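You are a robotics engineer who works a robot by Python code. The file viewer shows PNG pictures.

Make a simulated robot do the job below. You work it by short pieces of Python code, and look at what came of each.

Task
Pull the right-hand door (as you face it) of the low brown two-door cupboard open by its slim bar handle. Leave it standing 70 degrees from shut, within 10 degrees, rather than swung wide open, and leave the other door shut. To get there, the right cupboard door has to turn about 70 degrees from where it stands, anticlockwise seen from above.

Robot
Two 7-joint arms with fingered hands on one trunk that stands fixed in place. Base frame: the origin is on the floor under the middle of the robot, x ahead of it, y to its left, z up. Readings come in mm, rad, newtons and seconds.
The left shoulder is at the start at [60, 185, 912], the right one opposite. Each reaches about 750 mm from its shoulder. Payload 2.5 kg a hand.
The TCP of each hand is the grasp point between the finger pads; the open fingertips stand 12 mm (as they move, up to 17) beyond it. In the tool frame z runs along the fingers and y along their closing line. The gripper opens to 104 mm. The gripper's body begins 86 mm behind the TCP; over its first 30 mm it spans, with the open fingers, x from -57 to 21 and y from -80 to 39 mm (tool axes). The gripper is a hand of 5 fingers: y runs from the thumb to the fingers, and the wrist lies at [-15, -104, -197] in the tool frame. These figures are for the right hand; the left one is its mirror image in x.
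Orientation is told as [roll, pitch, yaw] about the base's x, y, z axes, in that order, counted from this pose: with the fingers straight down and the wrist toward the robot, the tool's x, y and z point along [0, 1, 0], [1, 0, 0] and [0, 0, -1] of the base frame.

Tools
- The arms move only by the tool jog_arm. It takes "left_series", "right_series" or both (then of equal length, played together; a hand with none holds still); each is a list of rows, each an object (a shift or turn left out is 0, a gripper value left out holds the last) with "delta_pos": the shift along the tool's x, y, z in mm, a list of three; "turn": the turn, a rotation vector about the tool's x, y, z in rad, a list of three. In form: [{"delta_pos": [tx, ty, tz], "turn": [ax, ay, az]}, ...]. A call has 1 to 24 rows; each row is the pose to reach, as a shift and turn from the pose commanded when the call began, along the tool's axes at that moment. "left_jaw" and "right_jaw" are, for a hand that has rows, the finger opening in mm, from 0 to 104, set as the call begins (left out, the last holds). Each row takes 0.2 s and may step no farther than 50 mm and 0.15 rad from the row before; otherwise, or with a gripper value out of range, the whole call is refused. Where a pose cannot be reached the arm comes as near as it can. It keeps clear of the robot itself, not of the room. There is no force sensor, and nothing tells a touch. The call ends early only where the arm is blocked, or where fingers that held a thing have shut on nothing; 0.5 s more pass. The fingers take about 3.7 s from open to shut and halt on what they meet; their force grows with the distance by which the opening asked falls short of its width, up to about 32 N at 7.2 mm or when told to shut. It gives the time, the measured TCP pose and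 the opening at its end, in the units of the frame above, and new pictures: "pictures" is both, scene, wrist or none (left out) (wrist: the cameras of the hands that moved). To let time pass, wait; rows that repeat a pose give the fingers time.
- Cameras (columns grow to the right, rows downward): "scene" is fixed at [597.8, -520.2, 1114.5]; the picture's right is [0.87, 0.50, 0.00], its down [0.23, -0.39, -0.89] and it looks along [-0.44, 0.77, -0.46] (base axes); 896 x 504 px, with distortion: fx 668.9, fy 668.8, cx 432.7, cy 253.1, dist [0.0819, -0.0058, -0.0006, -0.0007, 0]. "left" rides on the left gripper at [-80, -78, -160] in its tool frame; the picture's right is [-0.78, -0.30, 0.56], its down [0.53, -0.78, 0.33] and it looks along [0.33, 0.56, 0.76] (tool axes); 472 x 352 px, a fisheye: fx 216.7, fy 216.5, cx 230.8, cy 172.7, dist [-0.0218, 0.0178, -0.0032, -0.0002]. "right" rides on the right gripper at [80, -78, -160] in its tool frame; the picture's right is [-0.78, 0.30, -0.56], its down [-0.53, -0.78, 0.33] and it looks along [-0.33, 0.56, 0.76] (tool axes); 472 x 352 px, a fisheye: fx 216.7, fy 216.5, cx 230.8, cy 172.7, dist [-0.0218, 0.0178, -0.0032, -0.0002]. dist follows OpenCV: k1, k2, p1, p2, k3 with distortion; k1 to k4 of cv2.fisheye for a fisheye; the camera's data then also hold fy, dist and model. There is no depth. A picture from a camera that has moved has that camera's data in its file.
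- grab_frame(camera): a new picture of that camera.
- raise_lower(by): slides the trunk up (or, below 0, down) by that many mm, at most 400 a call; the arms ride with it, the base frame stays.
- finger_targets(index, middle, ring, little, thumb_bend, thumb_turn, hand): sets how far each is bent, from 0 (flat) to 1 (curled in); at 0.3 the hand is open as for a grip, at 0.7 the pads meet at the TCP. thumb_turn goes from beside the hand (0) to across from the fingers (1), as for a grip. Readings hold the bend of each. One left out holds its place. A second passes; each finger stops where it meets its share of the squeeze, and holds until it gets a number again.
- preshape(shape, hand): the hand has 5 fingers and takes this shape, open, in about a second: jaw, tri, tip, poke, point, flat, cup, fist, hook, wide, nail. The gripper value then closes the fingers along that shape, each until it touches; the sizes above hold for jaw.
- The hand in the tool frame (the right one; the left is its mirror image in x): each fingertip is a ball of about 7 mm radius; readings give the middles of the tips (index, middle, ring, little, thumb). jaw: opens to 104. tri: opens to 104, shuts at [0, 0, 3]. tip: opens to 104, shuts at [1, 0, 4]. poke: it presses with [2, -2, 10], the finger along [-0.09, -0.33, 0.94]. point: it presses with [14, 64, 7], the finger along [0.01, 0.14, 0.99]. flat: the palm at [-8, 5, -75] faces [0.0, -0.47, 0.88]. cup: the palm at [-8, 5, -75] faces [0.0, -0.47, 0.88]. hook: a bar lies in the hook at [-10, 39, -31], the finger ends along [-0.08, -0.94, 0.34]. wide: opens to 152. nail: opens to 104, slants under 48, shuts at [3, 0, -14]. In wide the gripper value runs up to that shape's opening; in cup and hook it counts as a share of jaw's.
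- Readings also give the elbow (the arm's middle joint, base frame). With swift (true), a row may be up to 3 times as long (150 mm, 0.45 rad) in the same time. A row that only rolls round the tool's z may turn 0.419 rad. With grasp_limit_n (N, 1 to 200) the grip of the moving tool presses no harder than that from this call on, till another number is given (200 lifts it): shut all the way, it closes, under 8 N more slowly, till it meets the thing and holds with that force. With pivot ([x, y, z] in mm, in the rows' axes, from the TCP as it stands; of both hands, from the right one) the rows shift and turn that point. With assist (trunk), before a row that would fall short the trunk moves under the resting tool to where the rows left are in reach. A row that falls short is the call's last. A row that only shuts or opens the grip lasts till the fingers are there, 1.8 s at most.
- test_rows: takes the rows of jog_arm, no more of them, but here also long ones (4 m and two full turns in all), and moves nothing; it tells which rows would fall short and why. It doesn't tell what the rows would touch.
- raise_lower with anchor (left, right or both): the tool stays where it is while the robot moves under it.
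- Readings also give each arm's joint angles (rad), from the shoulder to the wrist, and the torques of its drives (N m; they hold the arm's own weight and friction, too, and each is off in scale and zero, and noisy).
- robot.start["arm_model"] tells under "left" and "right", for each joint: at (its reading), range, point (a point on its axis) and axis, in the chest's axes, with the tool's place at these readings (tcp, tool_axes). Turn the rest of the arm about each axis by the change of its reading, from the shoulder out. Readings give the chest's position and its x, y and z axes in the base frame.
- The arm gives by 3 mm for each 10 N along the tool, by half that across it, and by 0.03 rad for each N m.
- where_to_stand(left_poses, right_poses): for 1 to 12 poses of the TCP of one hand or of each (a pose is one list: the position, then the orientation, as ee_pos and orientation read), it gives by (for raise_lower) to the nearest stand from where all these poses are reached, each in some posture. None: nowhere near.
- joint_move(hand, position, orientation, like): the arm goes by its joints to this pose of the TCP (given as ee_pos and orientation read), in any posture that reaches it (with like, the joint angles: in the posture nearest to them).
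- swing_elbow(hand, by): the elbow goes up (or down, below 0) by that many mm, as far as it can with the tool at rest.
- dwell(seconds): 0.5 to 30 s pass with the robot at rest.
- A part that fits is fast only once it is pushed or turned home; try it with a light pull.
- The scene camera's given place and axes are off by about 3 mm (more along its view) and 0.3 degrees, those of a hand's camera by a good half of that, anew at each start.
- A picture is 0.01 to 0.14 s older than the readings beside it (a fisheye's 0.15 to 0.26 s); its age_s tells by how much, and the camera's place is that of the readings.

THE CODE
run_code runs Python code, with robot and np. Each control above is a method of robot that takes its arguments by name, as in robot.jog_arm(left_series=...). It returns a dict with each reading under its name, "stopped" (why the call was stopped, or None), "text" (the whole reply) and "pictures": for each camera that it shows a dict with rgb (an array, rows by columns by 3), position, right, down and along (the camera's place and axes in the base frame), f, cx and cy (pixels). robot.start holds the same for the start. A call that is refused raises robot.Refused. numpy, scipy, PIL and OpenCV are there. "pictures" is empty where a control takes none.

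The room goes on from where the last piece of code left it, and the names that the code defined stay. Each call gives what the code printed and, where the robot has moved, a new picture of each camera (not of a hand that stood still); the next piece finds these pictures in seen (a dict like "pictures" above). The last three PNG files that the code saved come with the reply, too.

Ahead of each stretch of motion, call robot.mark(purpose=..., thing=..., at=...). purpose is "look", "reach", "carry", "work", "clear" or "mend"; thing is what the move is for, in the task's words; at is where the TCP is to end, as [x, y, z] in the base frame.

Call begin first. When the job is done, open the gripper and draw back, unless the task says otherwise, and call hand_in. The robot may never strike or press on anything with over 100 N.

Request:
begin()

```text
The code runs in /workdir/runs/start0.
time_s: 0.0
left_ee_pos: [305.0, 379.6, 891.2]
left_orientation: [0.001, -0.001, 0.002]
left_finger_gap: 104.0
left_shape: jaw
left_bend: [0.3, 0.3, 0.3, 0.3, 0.3, 0.97]
left_fingertips: [[-6.2, 58.4, 3.0], [11.3, 59.0, 3.6], [27.5, 60.0, 0.3], [43.0, 56.6, -19.7], [0.3, -58.7, 1.6]]
left_joint angles: [-0.312, 1.4, 1.265, 2.061, 1.623, -1.88, 0.34]
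left_joint torques: [2.63, 7.75, 2.79, -0.45, -0.21, 0.62, 0.03]
left_elbow: [56.8, 453.5, 887.6]
right_ee_pos: [511.5, 72.7, 865.5]
right_orientation: [0.0, 0.002, -0.001]
right_finger_gap: 103.7
right_shape: jaw
right_bend: [0.3, 0.3, 0.3, 0.3, 0.3, 0.97]
right_fingertips: [[6.3, 57.9, 4.1], [-11.3, 59.1, 4.0], [-27.4, 59.1, -0.4], [-42.6, 56.8, -19.0], [0.3, -59.3, 2.4]]
right_joint angles: [1.836, 0.031, -1.353, 1.274, -1.997, 1.642, -1.957]
right_joint torques: [11.77, 1.01, 3.94, -0.69, -0.65, -0.24, 0.09]
right_elbow: [320.0, -174.1, 989.9]
trunk travel left (down, up): [-467.0, 383.0]
chest position: [2.5, 1.9, 913.0]
chest axes: [[1.0, 0.0002, -0.0031], [-0.0002, 1.0, -0.0023], [0.0031, 0.0023, 1.0]]
at 0 s; pictures: scene, right, left
```

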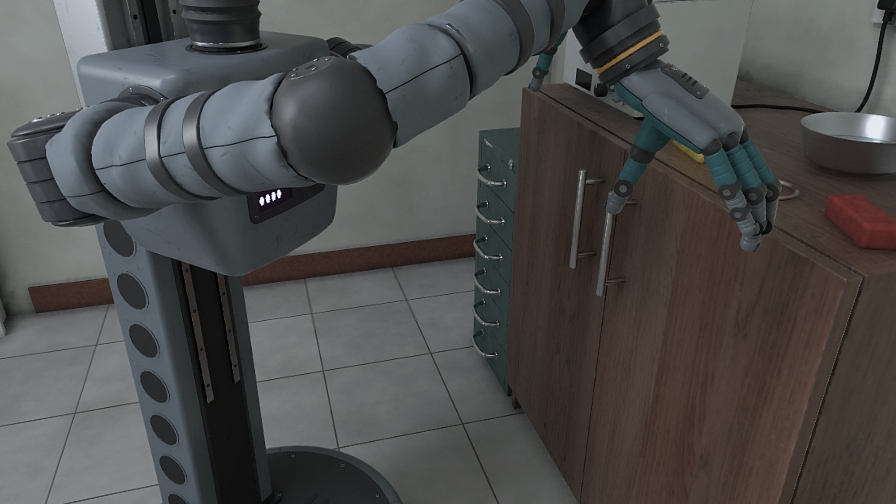

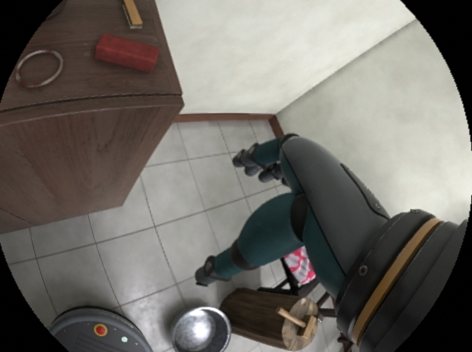

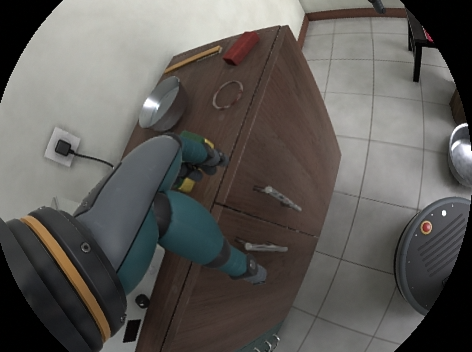

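```python
import cv2, json
from PIL import Image
S=robot.start
print(S.keys())
P0=S['pictures']
for k,v in P0.items():
    print(k,{a:(b if a!='rgb' else b.shape) for a,b in v.items()})
print(json.dumps(S['arm_model'],default=lambda o:np.array(o).tolist()))
for k,v in P0.items():
    im=Image.fromarray(v['rgb']); s=2 if k=='scene' else 3
    im.resize((im.width*s,im.height*s),Image.LANCZOS).save(f'{k}0.png')
import os;print(os.getcwd())
```

```text
dict_keys(['stopped', 'text', 'time_s', 'left_ee_pos', 'left_orientation', 'left_finger_gap', 'left_shape', 'left_bend', 'left_fingertips', 'left_joint angles', 'left_joint torques', 'left_elbow', 'right_ee_pos', 'right_orientation', 'right_finger_gap', 'right_shape', 'right_bend', 'right_fingertips', 'right_joint angles', 'right_joint torques', 'right_elbow', 'trunk travel left (down, up)', 'chest position', 'chest axes', 'pictures', 'arm_model'])
scene {'position': array([ 597.8, -520.2, 1114.5]), 'right': array([0.8673, 0.4978, 0.    ]), 'down': array([ 0.2266, -0.3948, -0.8904]), 'along': array([-0.4432,  0.7722, -0.4552]), 'f': 668.9, 'cx': 432.7, 'cy': 253.1, 'fy': 668.8, 'dist': array([ 0.0819, -0.0058, -0.0006, -0.0007,  0.    ]), 'model': 'radial', 'age_s': 0.082, 'rgb': (504, 896, 3)}
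right {'position': array([ 434. ,  153.1, 1024.7]), 'right': array([ 0.2961, -0.7753,  0.5579]), 'down': array([-0.7774, -0.535 , -0.331 ]), 'along': array([ 0.555 , -0.3357, -0.7611]), 'f': 216.7, 'cx': 230.8, 'cy': 172.7, 'fy': 216.5, 'dist': array([-0.0218,  0.0178, -0.0032, -0.0002]), 'model': 'fisheye', 'age_s': 0.181, 'rgb': (352, 472, 3)}
left {'position': array([ 227.1,  297.7, 1051.5]), 'right': array([-0.2969, -0.777 , -0.555 ]), 'down': array([-0.7771,  0.5344, -0.3323]), 'along': array([ 0.5549,  0.3327, -0.7625]), 'f': 216.7, 'cx': 230.8, 'cy': 172.7, 'fy': 216.5, 'dist': array([-0.0218,  0.0178, -0.0032, -0.0002]), 'model': 'fisheye', 'age_s': 0.18, 'rgb': (352, 472, 3)}
{"left": {"at": [-0.31241, 1.39975, 1.26467, 2.06054, 1.62281, -1.87989, 0.34051], "range": [[-1.15192, 2.96706], [-0.40143, 2.56563], [-2.56563, 2.56563], [0.03491, 2.51327], [-2.86234, 2.86234], [-2.00713, 2.00713], [-3.00197, 3.00197]], "point": [[57.2, 122.7, 0.4], [57.2, 182.9, 0.6], [53.0, 262.7, -12.4], [54.7, 452.2, -26.5], [102.4, 444.9, 42.2], [194.3, 389.0, 178.2], [227.6, 389.2, 134.4]], "axis": [[0.0, -1.0, -0.0023], [0.9525, 0.0007, -0.3044], [0.0518, -0.9858, 0.1599], [0.8178, -0.05, -0.5733], [-0.5302, 0.3221, -0.7843], [-0.266, -0.9415, -0.2068], [-0.6057, -0.0036, 0.7957]], "slides": [false, false, false, false, false, false, false], "tcp": [299.7, 374.9, -18.6], "tool_axes": [[0.0002, 1.0, 0.0048], [1.0, -0.0003, 0.0048], [0.0048, 0.0048, -1.0]]}, "right": {"at": [1.83539, 0.03124, -1.35228, 1.27496, -1.99631, 1.64201, -1.95599], "range": [[-1.15192, 2.96706], [-0.40143, 2.56563], [-2.56563, 2.56563], [0.03491, 2.51327], [-2.86234, 2.86234], [-2.00713, 2.00713], [-3.00197, 3.00197]], "point": [[57.2, -126.9, -0.2], [57.2, -187.1, -0.3], [135.3, -189.7, 21.1], [316.9, -176.2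, 75.5], [356.2, -107.2, 102.7], [400.4, 53.0, 152.4], [433.6, 53.2, 108.6]], "axis": [[0.0, -1.0, -0.0023], [0.2646, 0.0022, -0.9644], [0.9639, -0.0319, 0.2644], [-0.2648, -0.2188, 0.9391], [0.2544, 0.9236, 0.2869], [-0.7379, 0.3771, -0.5597], [0.6054, 0.0036, -0.7959]], "slides": [false, false, false, false, false, false, false], "tcp": [505.7, 68.8, -44.3], "tool_axes": [[-0.0009, 1.0, 0.0038], [1.0, 0.0009, 0.0045], [0.0045, 0.0038, -1.0]]}}
/workdir/runs/start0
at 0 s; pictures: scene0.png, right0.png, left0.png
```

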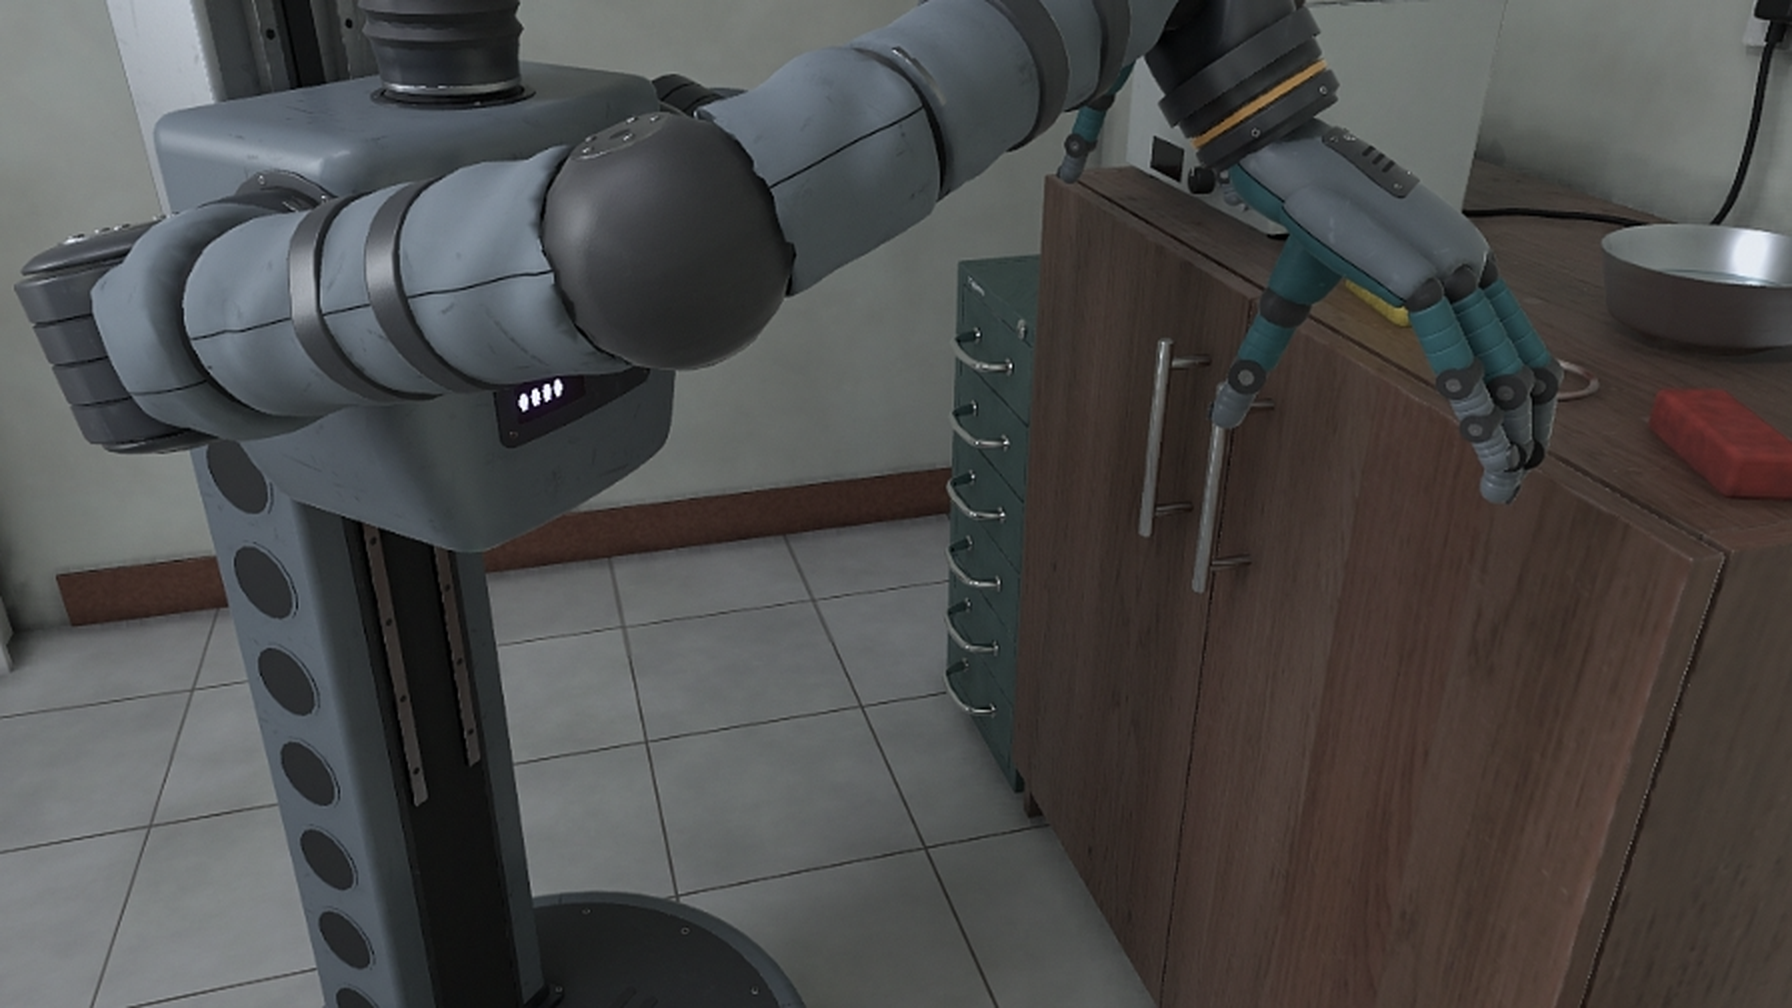

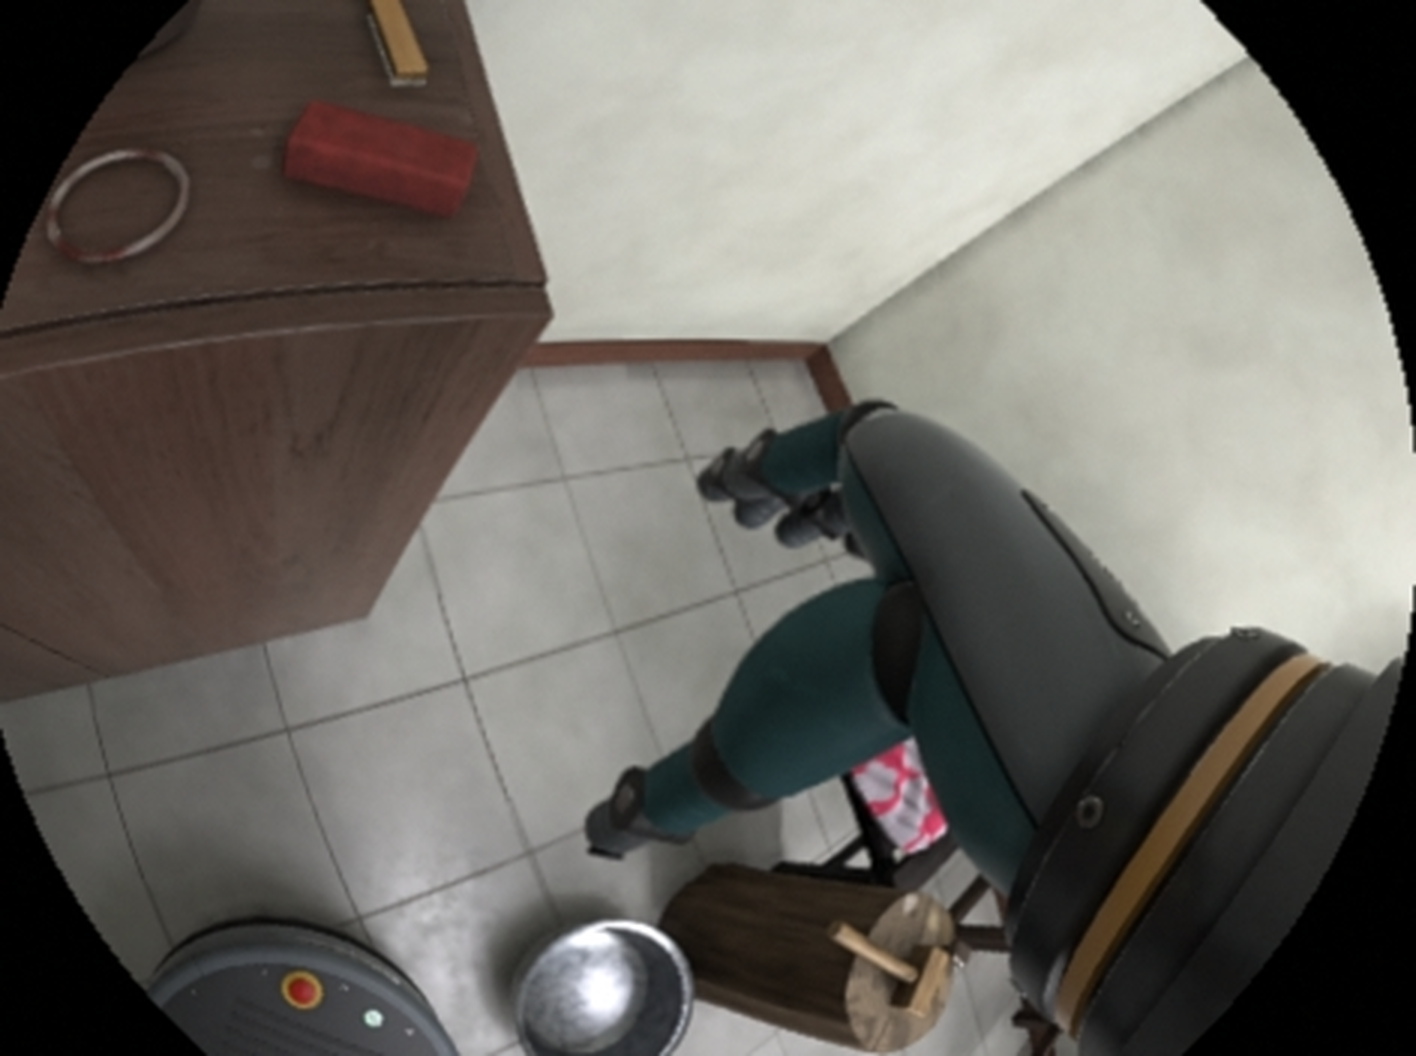

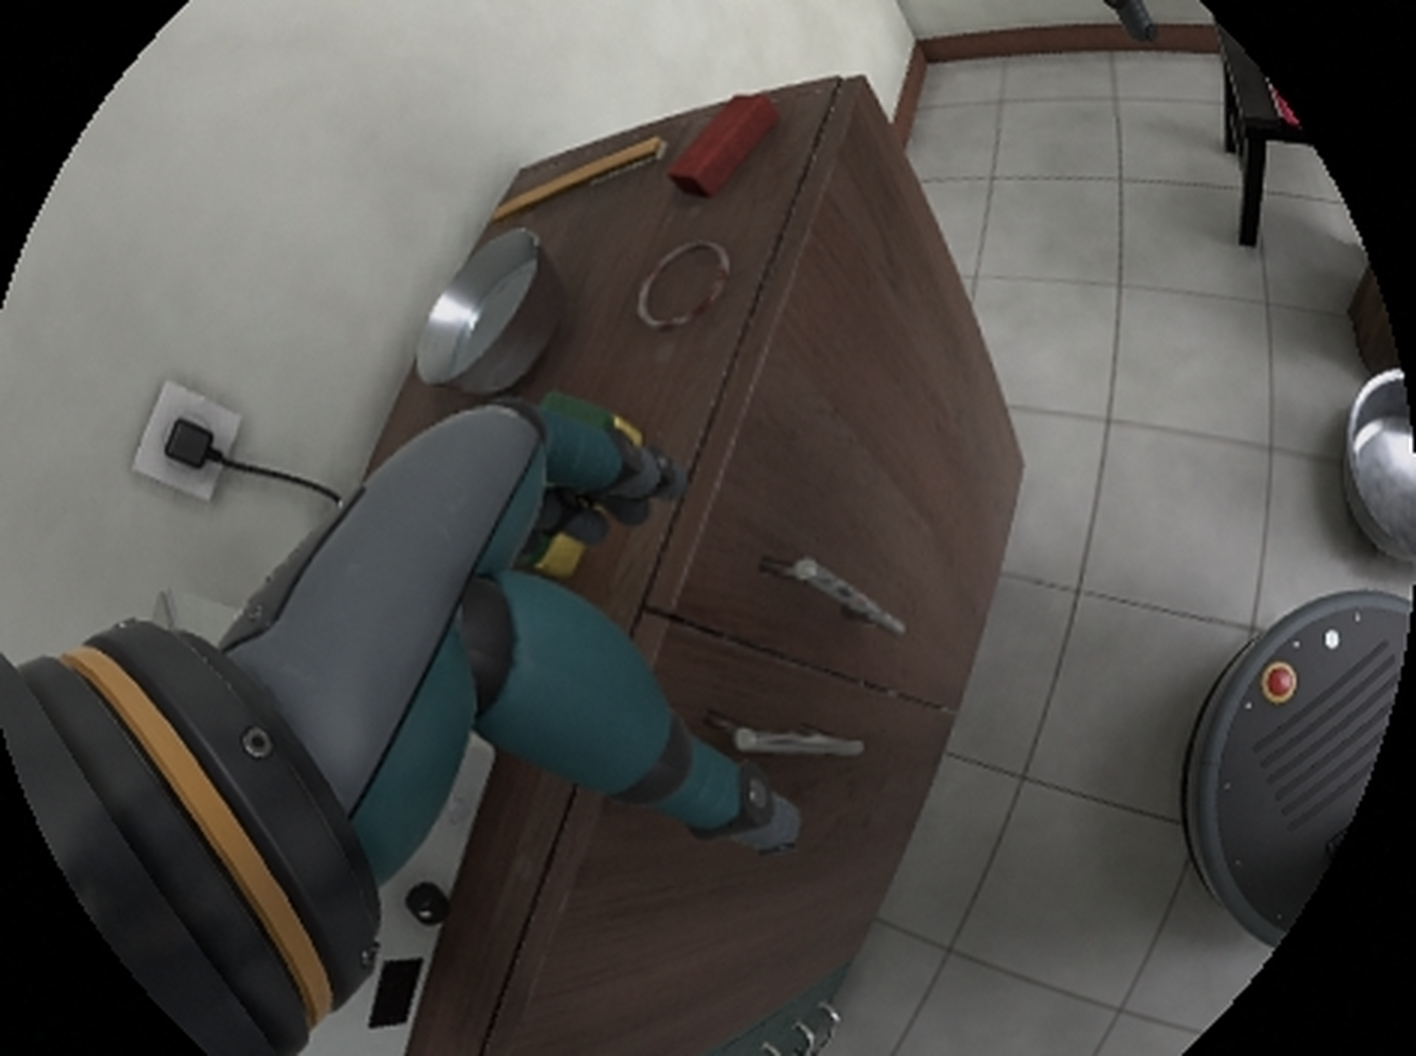

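```python
def Kof(c): return np.array([[c['f'],0,c['cx']],[0,c['fy'],c['cy']],[0,0,1.]])
def Rof(c): return np.array([c['right'],c['down'],c['along']]).T
def ray(c,uv):
    p=np.array([[uv]],float)
    if c['model']=='fisheye': n=cv2.fisheye.undistortPoints(p,Kof(c),np.array(c['dist']).reshape(4,1))[0,0]
    else: n=cv2.undistortPoints(p,Kof(c),np.array(c['dist']))[0,0]
    d=Rof(c)@np.array([n[0],n[1],1]); return np.array(c['position'],float),d/np.linalg.norm(d)
def proj(c,X):
    X=np.atleast_2d(np.array(X,float)); Y=(X-c['position'])@Rof(c)
    if c['model']=='fisheye':
        r=np.hypot(Y[:,0],Y[:,1]); th=np.arctan2(r,Y[:,2]); k=c['dist']
        td=th*(1+k[0]*th**2+k[1]*th**4+k[2]*th**6+k[3]*th**8)
        return np.c_[c['cx']+c['f']*td*Y[:,0]/r, c['cy']+c['fy']*td*Y[:,1]/r]
    return cv2.projectPoints(Y.reshape(-1,1,3),np.zeros(3),np.zeros(3),Kof(c),np.array(c['dist']))[0][:,0]
def tri(rs):
    A=np.zeros((3,3));b=np.zeros(3)
    for o,d in rs:
        M=np.eye(3)-np.outer(d,d);A+=M;b+=M@o
    X=np.linalg.solve(A,b)
    return X,[round(float(np.linalg.norm(np.cross(X-o,d))),1) for o,d in rs]
def onz(r,z): o,d=r; return o+d*(z-o[2])/d[2]
def s2(u,v): return ray(P0['scene'],((u+.5)/2-.5,(v+.5)/2-.5))
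def l3(u,v): return ray(P0['left'],((u+.5)/3-.5,(v+.5)/3-.5))
def r3(u,v): return ray(P0['right'],((u+.5)/3-.5,(v+.5)/3-.5))
np.set_printoptions(precision=1,suppress=True)
print('door outer top corner',tri([s2(1697,561),l3(862,77),r3(552,315)]))
print('carcass top corner',tri([s2(1730,551),l3(838,76),r3(546,282)]))
print('L handle top',tri([s2(1166,341),l3(745,741)]))
print('L handle bot',tri([s2(1145,533),l3(860,746)]))
print('R handle top',tri([s2(1224,384),l3(804,569)]))
print('R handle bot',tri([s2(1199,588),l3(901,629)]))
print('door gap top',tri([s2(1250,299),l3(673,617)]))
print('door bottom corner',tri([l3(1024,465),r3(369,616)]))
def crop(c,x0,y0,x1,y1,s,name):
    im=Image.fromarray(c['rgb'][y0:y1,x0:x1]).resize(((x1-x0)*s,(y1-y0)*s),Image.BICUBIC)
    a=np.array(im).astype(float); a=255*(a/255)**0.7
    Image.fromarray(a.astype(np.uint8)).save(name)
crop(P0['scene'],550,130,680,310,6,'c1.png')
crop(P0['left'],200,170,330,270,10,'c2.png')
```

```text
door outer top corner (array([653.7, 158.3, 798.2]), [2.3, 1.1, 2.5])
carcass top corner (array([666.1, 170.5, 802. ]), [1.4, 1.6, 2.6])
L handle top (array([309. , 445. , 755.8]), [1.5, 1.5])
L handle bot (array([309.9, 440.4, 590.4]), [2.0, 2.0])
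R handle top (array([375. , 377.9, 757.2]), [0.3, 0.3])
R handle bot (array([375. , 375.5, 590. ]), [2.5, 2.5])
door gap top (array([369.5, 437.1, 800.8]), [1.7, 1.7])
door bottom corner (array([653.5, 156.3,  84. ]), [0.7, 0.7])
at 0 s; pictures: c1.png, c2.png
```

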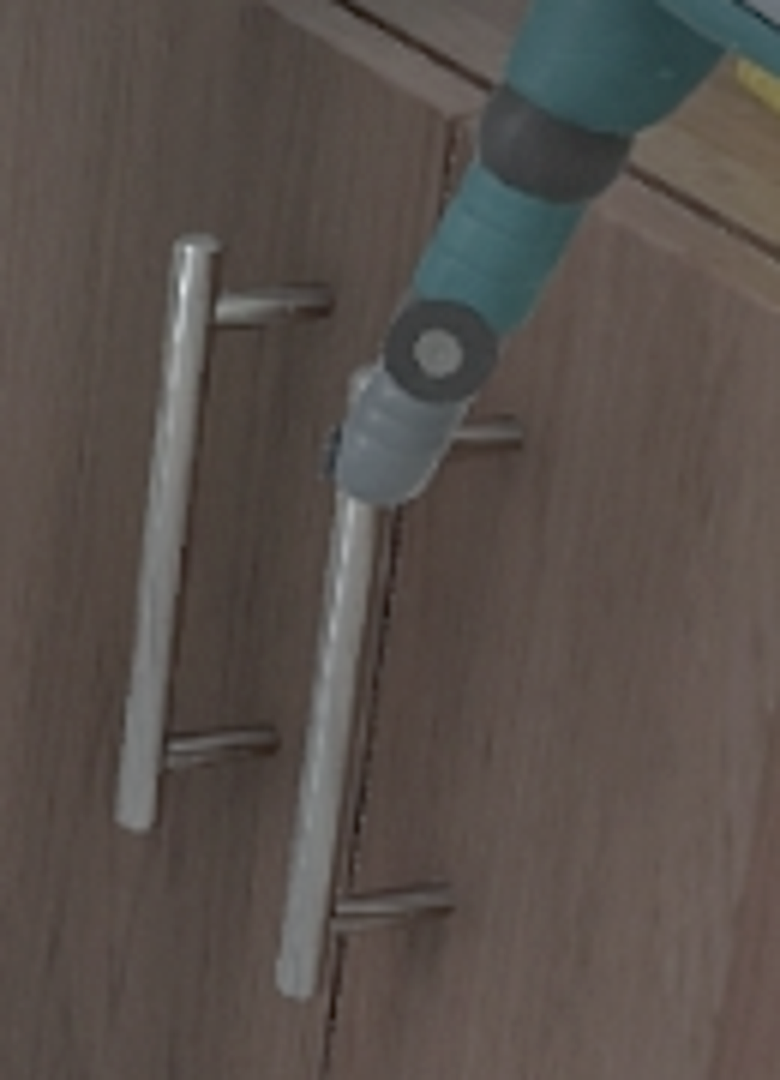

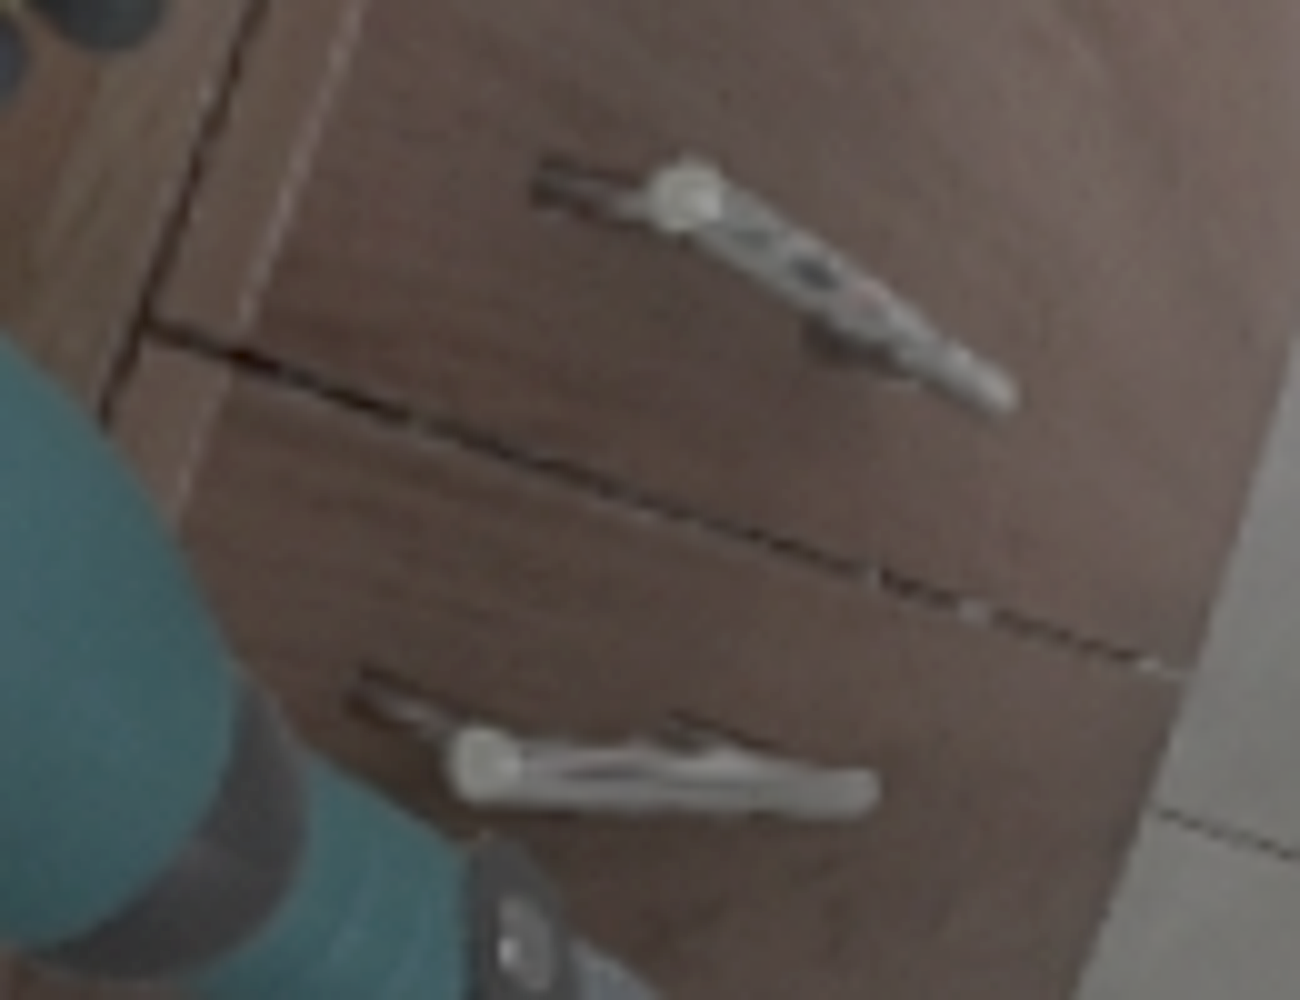

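```python
from scipy.spatial.transform import Rotation as Rot, Slerp
from scipy.optimize import least_squares
AM=S['arm_model']; CP=np.array(S['chest position']); CA=np.array(S['chest axes']).T
R0=np.array([[0,1,0],[1,0,0],[0,0,-1.]]).T
def o2R(o): return Rot.from_euler('xyz',o).as_matrix()@R0
def R2o(R): return Rot.from_matrix(R@R0.T).as_euler('xyz')
def rod(a,t):
    K=np.array([[0,-a[2],a[1]],[a[2],0,-a[0]],[-a[1],a[0],0]]); return np.eye(3)+np.sin(t)*K+(1-np.cos(t))*K@K
MM={h:dict(at=np.array(AM[h]['at']),pt=np.array(AM[h]['point']),ax=np.array(AM[h]['axis'])/np.linalg.norm(AM[h]['axis'],axis=1)[:,None],tcp=np.array(AM[h]['tcp']),R=np.array(AM[h]['tool_axes']).T,rg=np.array(AM[h]['range'])) for h in ('left','right')}
def fk(h,q,dz=0):
    m=MM[h];R=np.eye(3);t=np.zeros(3);pts=[];axs=[]
    for i in range(7):
        pts.append(R@m['pt'][i]+t);axs.append(R@m['ax'][i])
        Ri=rod(m['ax'][i],q[i]-m['at'][i]); t=t+R@(m['pt'][i]-Ri@m['pt'][i]); R=R@Ri
    off=CP+[0,0,dz]
    return CA@(R@m['tcp']+t)+off, CA@R@m['R'], np.array(pts)@CA.T+off, np.array(axs)@CA.T
def ik(h,p,R,q0,dz=0,mar=0.03,it=60):
    m=MM[h];q=np.clip(np.array(q0,float),m['rg'][:,0]+mar,m['rg'][:,1]-mar)
    for k in range(it):
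        pp,RR,pts,axs=fk(h,q,dz)
        e=np.r_[(p-pp)/200,Rot.from_matrix(R@RR.T).as_rotvec()]
        if np.linalg.norm(e)<1e-3: break
        J=np.vstack([np.cross(axs,pp-pts).T/200,axs.T])
        for _ in range(3):
            dq=J.T@np.linalg.solve(J@J.T+2e-3*np.eye(6),e)
            bad=((q<=m['rg'][:,0]+mar+1e-9)&(dq<0))|((q>=m['rg'][:,1]-mar-1e-9)&(dq>0))
            if not bad.any(): break
            J[:,bad]=0
        dq*=min(1,0.5/max(np.abs(dq).max(),1e-9))
        q=np.clip(q+dq,m['rg'][:,0]+mar,m['rg'][:,1]-mar)
    return q,np.linalg.norm(e)
for h in MM: print(h,fk(h,S[h+'_joint angles'])[0],S[h+'_ee_pos'])
HG=np.array([659.,165.]); HB=np.array([375.,377.]); AZ0=45.5
def hpos(a,z=690):
    return np.r_[HG+rod([0,0,1],np.radians(a))[:2,:2]@(HB-HG),z]
def gR(az,pitch,xup):
    az=np.radians(az);p=np.radians(pitch)
    z=np.array([np.cos(az)*np.cos(p),np.sin(az)*np.cos(p),-np.sin(p)])
    y=np.array([np.sin(az),-np.cos(az),0])*(1 if xup else -1)
    return np.array([np.cross(y,z),y,z]).T
def pose(p,R): return [float(x) for x in np.r_[p,R2o(R)]]
import time
t=time.time()
r=robot.where_to_stand(right_poses=[pose(hpos(0),gR(105,0,True))]); print(r, time.time()-t)
# base rim and chest
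print('estop',tri([l3(1278,682),r3(302,990)]))
for uv in [(1183,790),(1200,710),(1250,640),(1200,880)]: print([onz(l3(*uv),z) for z in (0,60,120)])
```

```text
left [302.  376.7 892.8] [305.0, 379.6, 891.2]
right [508.4  70.5 867.1] [511.5, 72.7, 865.5]
{'stopped': None, 'text': 'by: -200.0', 'by': -200.0, 'pictures': {}} 0.15218234062194824
estop (array([164.2,  44.6, 226.2]), [0.4, 0.4])
[array([ 92.2, 184.8,   0. ]), array([ 99.9, 191.3,  60. ]), array([107.6, 197.7, 120. ])]
[array([184.1, 106.8,   0. ]), array([186.6, 117.7,  60. ]), array([189. , 128.6, 120. ])]
[array([227.7, -18.2,   0. ]), array([227.6,  -0.2,  60. ]), array([227.6,  17.8, 120. ])]
[array([-48.9, 215.6,   0. ]), array([-33.1, 220.3,  60. ]), array([-17.4, 225. , 120. ])]
at 0 s; pictures: scene
```

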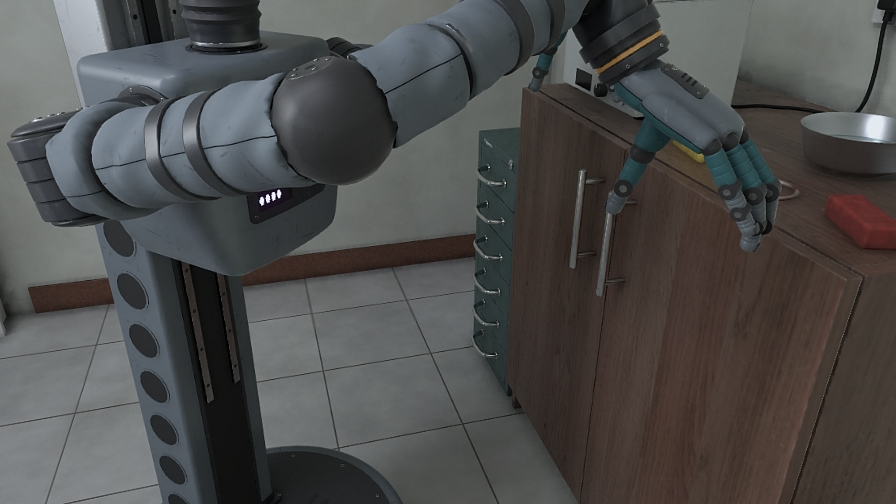

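```python
t=time.time()
offs=[-60,-45,-30,-15,0,15,30,45,60]
def wts(h,ps):
    try:
        r=robot.where_to_stand(**{h+'_poses':ps}); return r.get('by')
    except robot.Refused as e: return 'R'
print('offs',offs)
for h,xup in (('left',False),('left',True),('right',True),('right',False)):
    for pitch in (0,30,55):
        print(h,'xup',xup,'pitch',pitch)
        for a in (0,35,70):
            print('   a',a,[wts(h,[pose(hpos(a,700),gR(AZ0+a+o,pitch,xup))]) for o in offs])
        if time.time()-t>200: break
print(time.time()-t)
```

```text
offs [-60, -45, -30, -15, 0, 15, 30, 45, 60]
left xup False pitch 0
   a 0 [0.0, 0.0, 0.0, 0.0, 0.0, 0.0, -100.0, -200.0, -200.0]
   a 35 [0.0, 0.0, None, None, None, None, None, None, None]
   a 70 [None, None, None, None, None, None, None, None, None]
left xup False pitch 30
   a 0 [0.0, 0.0, 0.0, 0.0, 0.0, 0.0, 0.0, -100.0, -200.0]
   a 35 [-100.0, -100.0, 0.0, 0.0, 0.0, 0.0, 0.0, 0.0, 0.0]
   a 70 [None, None, None, None, None, None, None, None, None]
left xup False pitch 55
   a 0 [0.0, 0.0, 0.0, 0.0, 0.0, 0.0, 0.0, 0.0, 0.0]
   a 35 [-100.0, 0.0, 0.0, 0.0, 0.0, 100.0, 100.0, 0.0, 0.0]
   a 70 [None, None, None, None, None, None, None, None, 100.0]
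left xup True pitch 0
   a 0 [0.0, 0.0, 0.0, 0.0, 0.0, 0.0, 0.0, 0.0, 0.0]
   a 35 [0.0, 0.0, 0.0, 0.0, 0.0, 0.0, None, None, None]
   a 70 [None, None, None, None, None, None, None, None, None]
left xup True pitch 30
   a 0 [0.0, 0.0, 0.0, 0.0, 0.0, 0.0, 0.0, 0.0, 0.0]
   a 35 [100.0, 100.0, 100.0, 100.0, 0.0, 0.0, -100.0, 0.0, 0.0]
   a 70 [-100.0, None, None, None, None, None, None, None, None]
left xup True pitch 55
   a 0 [0.0, 0.0, 0.0, 0.0, 0.0, 0.0, 0.0, 0.0, 0.0]
   a 35 [-200.0, 200.0, 200.0, -200.0, 100.0, -100.0, 0.0, 0.0, 0.0]
   a 70 [-100.0, 0.0, 0.0, 0.0, 0.0, None, None, None, None]
right xup True pitch 0
   a 0 [None, None, None, None, None, None, None, -200.0, -200.0]
   a 35 [None, None, None, 100.0, 0.0, 0.0, 0.0, 0.0, -100.0]
   a 70 [0.0, 0.0, 0.0, 0.0, 0.0, 0.0, -200.0, -200.0, -200.0]
right xup True pitch 30
   a 0 [None, None, None, None, None, None, None, None, -100.0]
   a 35 [None, None, None, 100.0, 0.0, 0.0, 0.0, 0.0, 0.0]
   a 70 [100.0, 100.0, 0.0, 0.0, 0.0, 0.0, 0.0, -100.0, -100.0]
right xup True pitch 55
   a 0 [None, None, None, None, None, None, None, None, None]
   a 35 [None, None, -300.0, 0.0, 0.0, 0.0, 0.0, 0.0, 0.0]
   a 70 [100.0, 100.0, 0.0, 0.0, 0.0, 0.0, 0.0, 0.0, 0.0]
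right xup False pitch 0
   a 0 [None, None, None, None, -200.0, -200.0, None, None, None]
   a 35 [0.0, 0.0, 0.0, 0.0, 0.0, -100.0, -200.0, None, None]
   a 70 [0.0, 0.0, -100.0, -200.0, None, None, None, None, None]
right xup False pitch 30
   a 0 [None, None, None, None, None, None, None, None, None]
   a 35 [0.0, 0.0, 0.0, 0.0, 0.0, -100.0, -100.0, None, None]
   a 70 [0.0, 0.0, 0.0, -100.0, -100.0, None, None, None, None]
right xup False pitch 55
   a 0 [None, None, None, None, None, None, None, None, None]
   a 35 [0.0, 0.0, 0.0, 0.0, 0.0, 0.0, 0.0, None, None]
   a 70 [0.0, 0.0, 0.0, 0.0, 0.0, 0.0, 0.0, 0.0, 0.0]
43.936649799346924
at 0 s; pictures: scene
```

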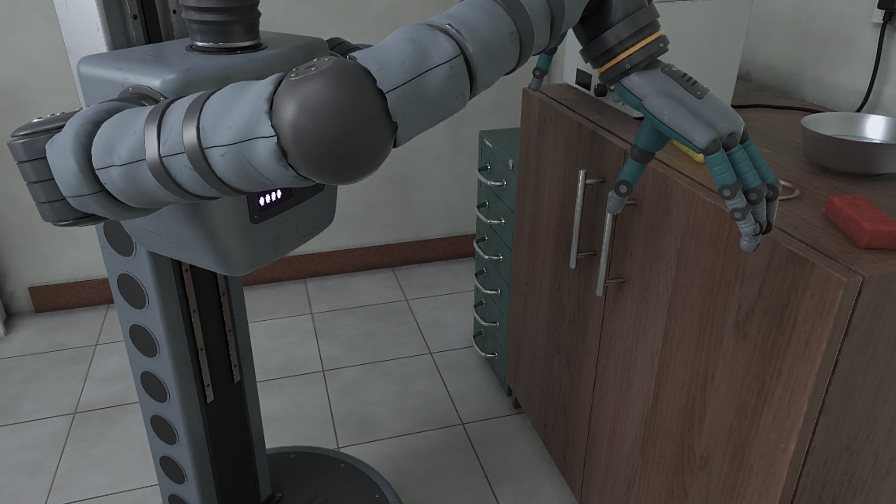

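```python
from scipy.optimize import minimize
np.set_printoptions(precision=2,suppress=True)
qR=np.array(S['right_joint angles']);qL=np.array(S['left_joint angles'])
def best(h,p,R,q0,dz):
    out=None;q=q0
    for mar in (0.0,0.03,0.06,0.1,0.15,0.2,0.3):
        q,e=ik(h,p,R,q,dz,mar,100)
        if e>3e-3: break
        out=(mar,q.copy(),fk(h,q,dz)[2][3].round())
    return out
print('left anchored')
for dz in (-50,-100,-150,-200):
    print(dz,best('left',np.array(S['left_ee_pos']),o2R(S['left_orientation']),qL,dz))
for dz in (-100,-150,-200):
  for pitch in (0,10,20):
    for off in (45,50,55,60):
        print(dz,pitch,off,best('right',hpos(0,692),gR(AZ0+off,pitch,True),np.array([1.4,-0.2,-1.3,1.1,-1.5,0.3,-1.5]),dz))
```

```text
left anchored
-50 (0.06, array([-0.28,  1.56,  1.29,  1.9 ,  1.69, -1.92,  0.34]), array([ 69., 455., 877.]))
-100 (0.3, array([ 0.55,  1.93,  0.28,  1.72,  1.95, -1.69,  0.24]), array([ 23., 436., 908.]))
-150 (0.3, array([ 0.37,  2.1 ,  0.42,  1.5 ,  2.07, -1.7 ,  0.15]), array([ 25., 414., 903.]))
-200 (0.2, array([ 0.18,  2.21,  0.63,  1.23,  2.09, -1.81,  0.07]), array([ 46., 394., 885.]))
-100 0 45 None
-100 0 50 None
-100 0 55 None
-100 0 60 (0.06, array([ 0.76, -0.34, -1.16,  1.2 , -2.8 ,  0.22, -1.33]), array([237., -77., 639.]))
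-100 10 45 None
-100 10 50 None
-100 10 55 None
-100 10 60 (0.06, array([ 0.86, -0.33, -1.18,  1.26, -2.76,  0.44, -1.36]), array([254., -79., 656.]))
-100 20 45 None
-100 20 50 None
-100 20 55 None
-100 20 60 (0.1, array([ 1.15, -0.3 , -1.39,  1.28, -2.71,  0.55, -1.1 ]), array([292., -86., 714.]))
-150 0 45 None
-150 0 50 None
-150 0 55 None
-150 0 60 (0.03, array([ 0.82, -0.37, -1.09,  1.29, -2.76,  0.37, -1.36]), array([246., -72., 602.]))
-150 10 45 None
-150 10 50 None
-150 10 55 None
-150 10 60 (0.1, array([ 1.1 , -0.3 , -1.28,  1.32, -2.76,  0.5 , -1.07]), array([287., -87., 654.]))
-150 20 45 (0.03, array([ 1.54, -0.37, -1.61,  1.4 , -2.83,  0.89, -0.4 ]), array([304., -69., 756.]))
-150 20 50 (0.06, array([ 1.49, -0.33, -1.57,  1.39, -2.8 ,  0.78, -0.53]), array([307., -78., 744.]))
-150 20 55 (0.06, array([ 1.3 , -0.32, -1.39,  1.36, -2.74,  0.72, -0.9 ]), array([302., -81., 701.]))
-150 20 60 (0.1, array([ 1.32, -0.3 , -1.39,  1.31, -2.59,  0.61, -1.05]), array([305., -86., 705.]))
-200 0 45 None
-200 0 50 None
-200 0 55 None
-200 0 60 (0.03, array([ 0.97, -0.37, -1.09,  1.33, -2.77,  0.47, -1.21]), array([267., -71., 582.]))
-200 10 45 None
-200 10 50 None
-200 10 55 (0.03, array([ 1.21, -0.34, -1.24,  1.39, -2.83,  0.69, -0.91]), array([295., -78., 631.]))
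-200 10 60 (0.1, array([ 1.28, -0.3 , -1.28,  1.34, -2.66,  0.56, -0.98]), array([303., -87., 646.]))
-200 20 45 (0.03, array([ 1.69, -0.37, -1.55,  1.39, -2.67,  0.89, -0.45]), array([302., -69., 743.]))
-200 20 50 (0.06, array([ 1.57, -0.34, -1.45,  1.38, -2.66,  0.82, -0.66]), array([307., -76., 716.]))
-200 20 55 (0.06, array([ 1.54, -0.32, -1.42,  1.35, -2.57,  0.72, -0.82]), array([310., -82., 708.]))
-200 20 60 (0.1, array([ 1.57, -0.29, -1.44,  1.31, -2.43,  0.59, -0.93]), array([312., -88., 715.]))
at 0 s; pictures: none, as the robot has not moved
```

```python
def maxmar(h,p,R,q0,dz):
    m=MM[h]
    def con(x):
        pp,RR,_,_=fk(h,x[:7],dz); return np.r_[(p-pp)/200,Rot.from_matrix(R@RR.T).as_rotvec()]
    r=minimize(lambda x:-x[7]+0.01*np.sum((x[:7]-q0)**2),np.r_[q0,0],method='SLSQP',bounds=[(None,None)]*7+[(None,0.35)],
      constraints=[dict(type='eq',fun=con),dict(type='ineq',fun=lambda x:np.r_[x[:7]-m['rg'][:,0]-x[7],m['rg'][:,1]-x[:7]-x[7]])],options=dict(maxiter=60))
    return r.x[:7],r.x[7],np.linalg.norm(con(r.x))
t=time.time()
for dz,pitch,o0,o1 in [(-200,10,52,52),(-200,10,52,20),(-200,0,52,20),(-250,5,52,20),(-150,15,52,20)]:
    print(dz,pitch,o0,o1)
    q=np.array([1.28,-0.3,-1.28,1.34,-2.66,0.56,-0.98])
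    for a in (0,10,25,40,55,70):
        q,mar,e=maxmar('right',hpos(a,692),gR(AZ0+a+o0+(o1-o0)*a/70,pitch,True),q,dz)
        pts=fk('right',q,dz)[2]
        print('  ',a,round(mar,3),round(e,4),q,pts[3].round(),pts[5].round())
print(time.time()-t)
```

```text
-200 10 52 52
   0 -0.05 0.0 [ 1.35 -0.32 -1.38  1.41 -2.91  0.72 -0.62] [305. -82. 662.] [297. 168. 712.]
   10 0.211 0.0 [ 1.03 -0.19 -1.1   1.69 -2.65  0.78 -1.23] [ 288. -117.  585.] [302. 105. 712.]
   25 0.35 0.0 [ 1.05  0.14 -1.04  1.91 -2.03  0.68 -1.64] [ 298. -206.  586.] [330.  15. 712.]
   40 0.35 0.0 [ 0.9   0.26 -0.74  1.88 -1.4   1.01 -2.25] [ 275. -242.  559.] [380. -65. 711.]
   55 0.35 0.0 [ 0.92  0.31 -0.56  1.61 -1.04  1.44 -2.57] [ 278. -257.  570.] [ 449. -130.  711.]
   70 0.122 0.0 [ 1.17  0.32 -0.68  1.07 -0.77  1.89 -2.88] [ 306. -258.  627.] [ 532. -174.  711.]
-200 10 52 20
   0 -0.05 0.0 [ 1.35 -0.32 -1.38  1.41 -2.91  0.72 -0.62] [305. -82. 662.] [297. 168. 712.]
   10 0.057 0.0 [ 1.02 -0.21 -1.13  1.73 -2.8   0.86 -1.1 ] [ 286. -112.  584.] [285. 109. 712.]
   25 0.35 0.0 [ 1.02  0.13 -1.09  2.07 -2.51  0.82 -1.2 ] [ 294. -202.  579.] [285.  16. 712.]
   40 0.305 0.0 [ 1.01  0.5  -0.97  2.21 -1.93  0.65 -1.59] [ 272. -301.  591.] [310. -78. 712.]
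   55 0.35 0.0 [ 0.79  0.62 -0.58  2.08 -1.28  0.94 -2.23] [ 232. -333.  565.] [ 359. -166.  711.]
   70 0.35 0.0 [ 0.82  0.63 -0.42  1.71 -0.97  1.34 -2.57] [ 236. -337.  574.] [ 430. -242.  711.]
-200 0 52 20
   0 -0.174 0.0 [ 0.62 -0.58 -0.87  1.4  -3.04  0.63 -1.49] [197. -25. 543.] [297. 168. 677.]
   10 0.018 0.0 [ 0.57 -0.38 -0.9   1.73 -2.84  0.77 -1.55] [202. -69. 514.] [285. 109. 677.]
   25 0.35 0.0 [ 0.6  -0.05 -0.86  2.06 -2.49  0.84 -1.58] [ 222. -156.  498.] [285.  16. 677.]
   40 0.316 0.0 [ 0.58  0.24 -0.65  2.2  -1.93  0.86 -1.85] [ 218. -238.  500.] [310. -78. 677.]
   55 0.35 0.0 [ 0.53  0.35 -0.33  2.07 -1.39  1.13 -2.21] [ 206. -273.  502.] [ 359. -166.  677.]
   70 0.35 0.0 [ 0.66  0.41 -0.18  1.7  -1.09  1.47 -2.45] [ 228. -289.  528.] [ 430. -242.  677.]
-250 5 52 20
   0 -0.034 0.0 [ 1.41 -0.33 -1.31  1.41 -2.9   0.72 -0.58] [306. -79. 628.] [297. 167. 694.]
   10 0.08 0.0 [ 1.12 -0.23 -1.09  1.73 -2.78  0.85 -1.  ] [ 297. -107.  558.] [285. 108. 694.]
   25 0.35 0.0 [ 1.1   0.1  -1.03  2.07 -2.48  0.82 -1.1 ] [ 306. -195.  550.] [286.  15. 694.]
   40 0.314 0.0 [ 1.06  0.45 -0.89  2.2  -1.89  0.68 -1.49] [ 284. -289.  551.] [311. -79. 694.]
   55 0.35 0.0 [ 0.85  0.55 -0.5   2.07 -1.27  0.98 -2.08] [ 248. -317.  520.] [ 359. -167.  694.]
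   70 0.35 0.0 [ 0.88  0.55 -0.34  1.7  -0.97  1.37 -2.4 ] [ 252. -322.  529.] [ 431. -242.  694.]
-150 15 52 20
   0 -0.067 0.0 [ 1.32 -0.31 -1.47  1.39 -2.93  0.71 -0.62] [303. -84. 702.] [297. 171. 729.]
   10 0.029 0.0 [ 0.94 -0.19 -1.18  1.72 -2.83  0.85 -1.18] [ 276. -117.  614.] [284. 112. 729.]
   25 0.348 0.0 [ 0.71  0.02 -0.95  2.06 -2.51  0.97 -1.58] [ 245. -175.  565.] [284.  18. 729.]
   40 0.314 0.0 [ 0.68  0.34 -0.76  2.2  -2.    0.94 -1.87] [ 233. -261.  570.] [309. -76. 729.]
   55 0.35 0.0 [ 0.59  0.48 -0.45  2.08 -1.45  1.14 -2.32] [ 211. -303.  571.] [ 357. -164.  729.]
   70 0.35 0.0 [ 0.69  0.52 -0.3   1.71 -1.15  1.47 -2.63] [ 225. -314.  592.] [ 428. -240.  729.]
0.9970493316650391
at 0 s; pictures: none, as the robot has not moved
```

```python
for dz in (-120,-160,-200,-240):
    for pitch in (5,10,15,20):
        out=[]
        for off in (50,54,57,60):
            q,mar,e=maxmar('right',hpos(0,692)+5*gR(AZ0+off,pitch,True)[:,2],gR(AZ0+off,pitch,True),np.array([1.28,-0.3,-1.28,1.34,-2.66,0.56,-0.98]),dz)
            out.append(round(float(mar),3))
        print(dz,pitch,out)
def sc6(u,v): return ray(P0['scene'],(550+(u+.5)/6-.5,130+(v+.5)/6-.5))
def lc10(u,v): return ray(P0['left'],(200+(u+.5)/10-.5,170+(v+.5)/10-.5))
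print('R post top root',tri([sc6(518,431),lc10(540,180)]))
print('R post low root',tri([sc6(450,898),lc10(812,332)]))
print('L post top root',tri([sc6(328,299),lc10(360,686)]))
print('L top',tri([sc6(196,243),lc10(485,765)]))
print('R top',tri([sc6(374,376),lc10(688,197)]))
print('gap top',tri([sc6(452,121),lc10(240,356)]))
print('log foot',onz(r3(665,925),0),onz(r3(720,868),0))
print('log top ray',[onz(r3(900,975),z) for z in (300,400,450,500)])
print('bowl',onz(r3(603,1000),60), onz(l3(1400,470),60))
print('bench leg',onz(l3(1248,243),0))
crop(P0['right'],200,230,400,352,6,'c1.png')
```

```text
-120 5 [-0.216, -0.096, -0.014, 0.052]
-120 10 [-0.253, -0.107, -0.007, 0.069]
-120 15 [-0.193, -0.099, 0.017, 0.093]
-120 20 [-0.021, 0.011, 0.084, 0.097]
-160 5 [-0.247, -0.108, -0.014, 0.059]
-160 10 [-0.217, -0.093, 0.018, 0.09]
-160 15 [-0.052, 0.0, 0.083, 0.112]
-160 20 [0.048, 0.073, 0.087, 0.098]
-200 5 [-0.235, -0.091, 0.01, 0.08]
-200 10 [-0.077, -0.009, 0.077, 0.117]
-200 15 [0.063, 0.087, 0.102, 0.112]
-200 20 [0.049, 0.073, 0.087, 0.097]
-240 5 [-0.099, -0.019, 0.066, 0.11]
-240 10 [0.07, 0.097, 0.11, 0.12]
-240 15 [0.064, 0.088, 0.101, 0.111]
-240 20 [0.05, 0.073, 0.086, 0.095]
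R post top root (array([403.33, 405.41, 737.56]), [1.4, 1.4])
R post low root (array([404.06, 404.04, 609.83]), [1.5, 1.5])
L post top root (array([337.22, 470.62, 737.63]), [1.2, 1.2])
L top (array([309.1 , 443.76, 756.75]), [0.9, 0.9])
R top (array([375.2 , 377.21, 756.5 ]), [0.7, 0.7])
gap top (array([370.05, 437.74, 800.23]), [1.3, 1.3])
log foot [ 408.31 -528.74    0.  ] [ 546.31 -605.92    0.  ]
log top ray [array([ 416.17, -830.53,  300.  ]), array([ 418.63, -694.8 ,  400.  ]), array([ 419.86, -626.93,  450.  ]), array([ 421.09, -559.07,  500.  ])]
bowl [ 251.02 -424.29   60.  ] [ 272.84 -392.14   60.  ]
bench leg [ 786.27 -538.27    0.  ]
at 0 s; pictures: c1.png
```

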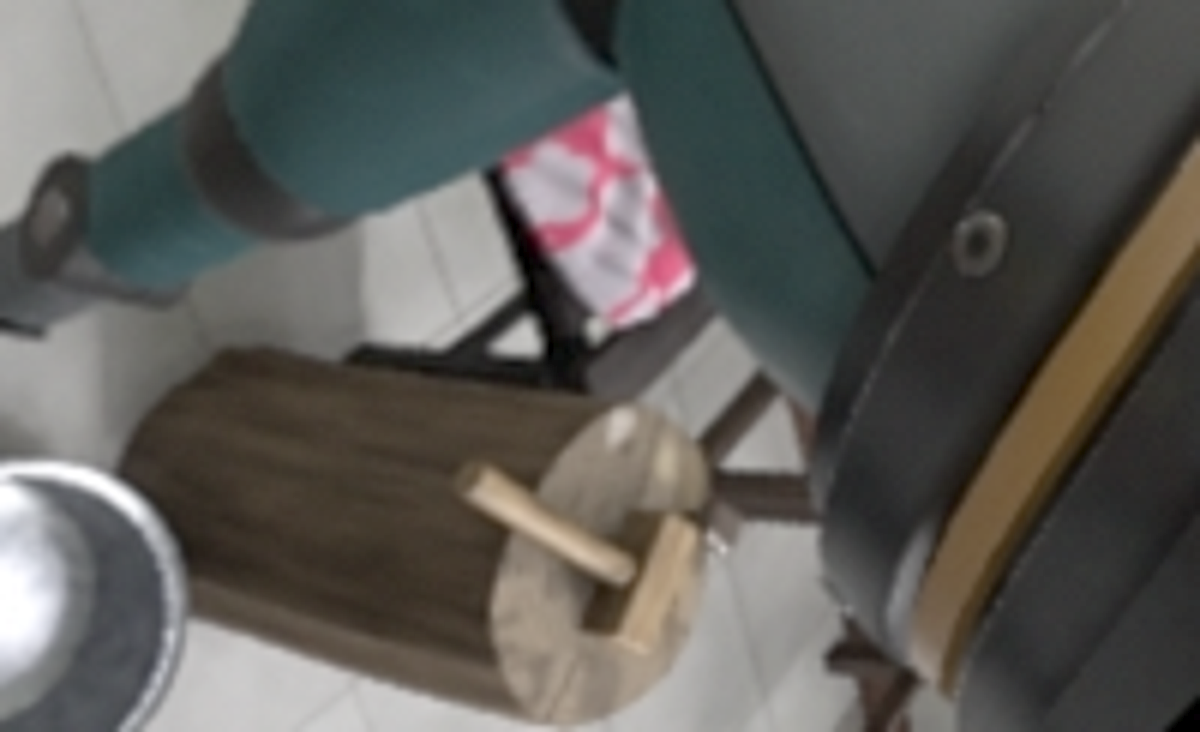

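```python
print(maxmar('left',np.array(S['left_ee_pos']),o2R(S['left_orientation']),np.array([0.18,2.21,0.63,1.23,2.09,-1.81,0.07]),-220))
robot.mark(purpose="reach",thing="bar handle of the right cupboard door",at=[375,380,692])
r=robot.raise_lower(by=-220,anchor='left')
print(r['text'])
```

```text
(array([ 0.17,  2.34,  0.51,  1.1 ,  2.22, -1.78, -0.03]), np.float64(0.22539543141714652), np.float64(1.1156786766102747e-08))
time_s: 4.0
left_ee_pos: [305.5, 379.3, 890.4]
left_orientation: [-0.001, -0.001, 0.002]
left_finger_gap: 104.0
left_shape: jaw
left_bend: [0.3, 0.3, 0.3, 0.3, 0.3, 0.97]
left_fingertips: [[-6.2, 58.4, 3.0], [11.3, 59.0, 3.6], [27.5, 60.0, 0.3], [43.0, 56.6, -19.7], [0.3, -58.7, 1.6]]
left_joint angles: [-0.091, 2.182, 1.133, 1.1, 1.861, -2.012, 0.099]
left_joint torques: [3.14, 6.88, 2.07, -0.15, -0.03, 0.65, 0.05]
left_elbow: [84.3, 395.2, 862.0]
right_ee_pos: [511.5, 72.3, 644.7]
right_orientation: [0.0, 0.004, -0.001]
right_finger_gap: 103.7
right_shape: jaw
right_bend: [0.3, 0.3, 0.3, 0.3, 0.3, 0.97]
right_fingertips: [[6.3, 57.9, 4.1], [-11.3, 59.1, 4.0], [-27.4, 59.1, -0.4], [-42.6, 56.8, -19.0], [0.3, -59.3, 2.4]]
right_joint angles: [1.838, 0.028, -1.354, 1.265, -1.993, 1.639, -1.96]
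right_joint torques: [11.56, 0.59, 3.72, -0.57, -0.69, -0.24, 0.08]
right_elbow: [318.1, -175.2, 768.2]
trunk travel left (down, up): [-247.0, 603.0]
chest position: [1.3, 1.4, 693.7]
chest axes: [[1.0, 0.0, -0.0031], [0.0, 1.0, -0.0021], [0.0031, 0.0021, 1.0]]
at 4 s; pictures: scene, right
```

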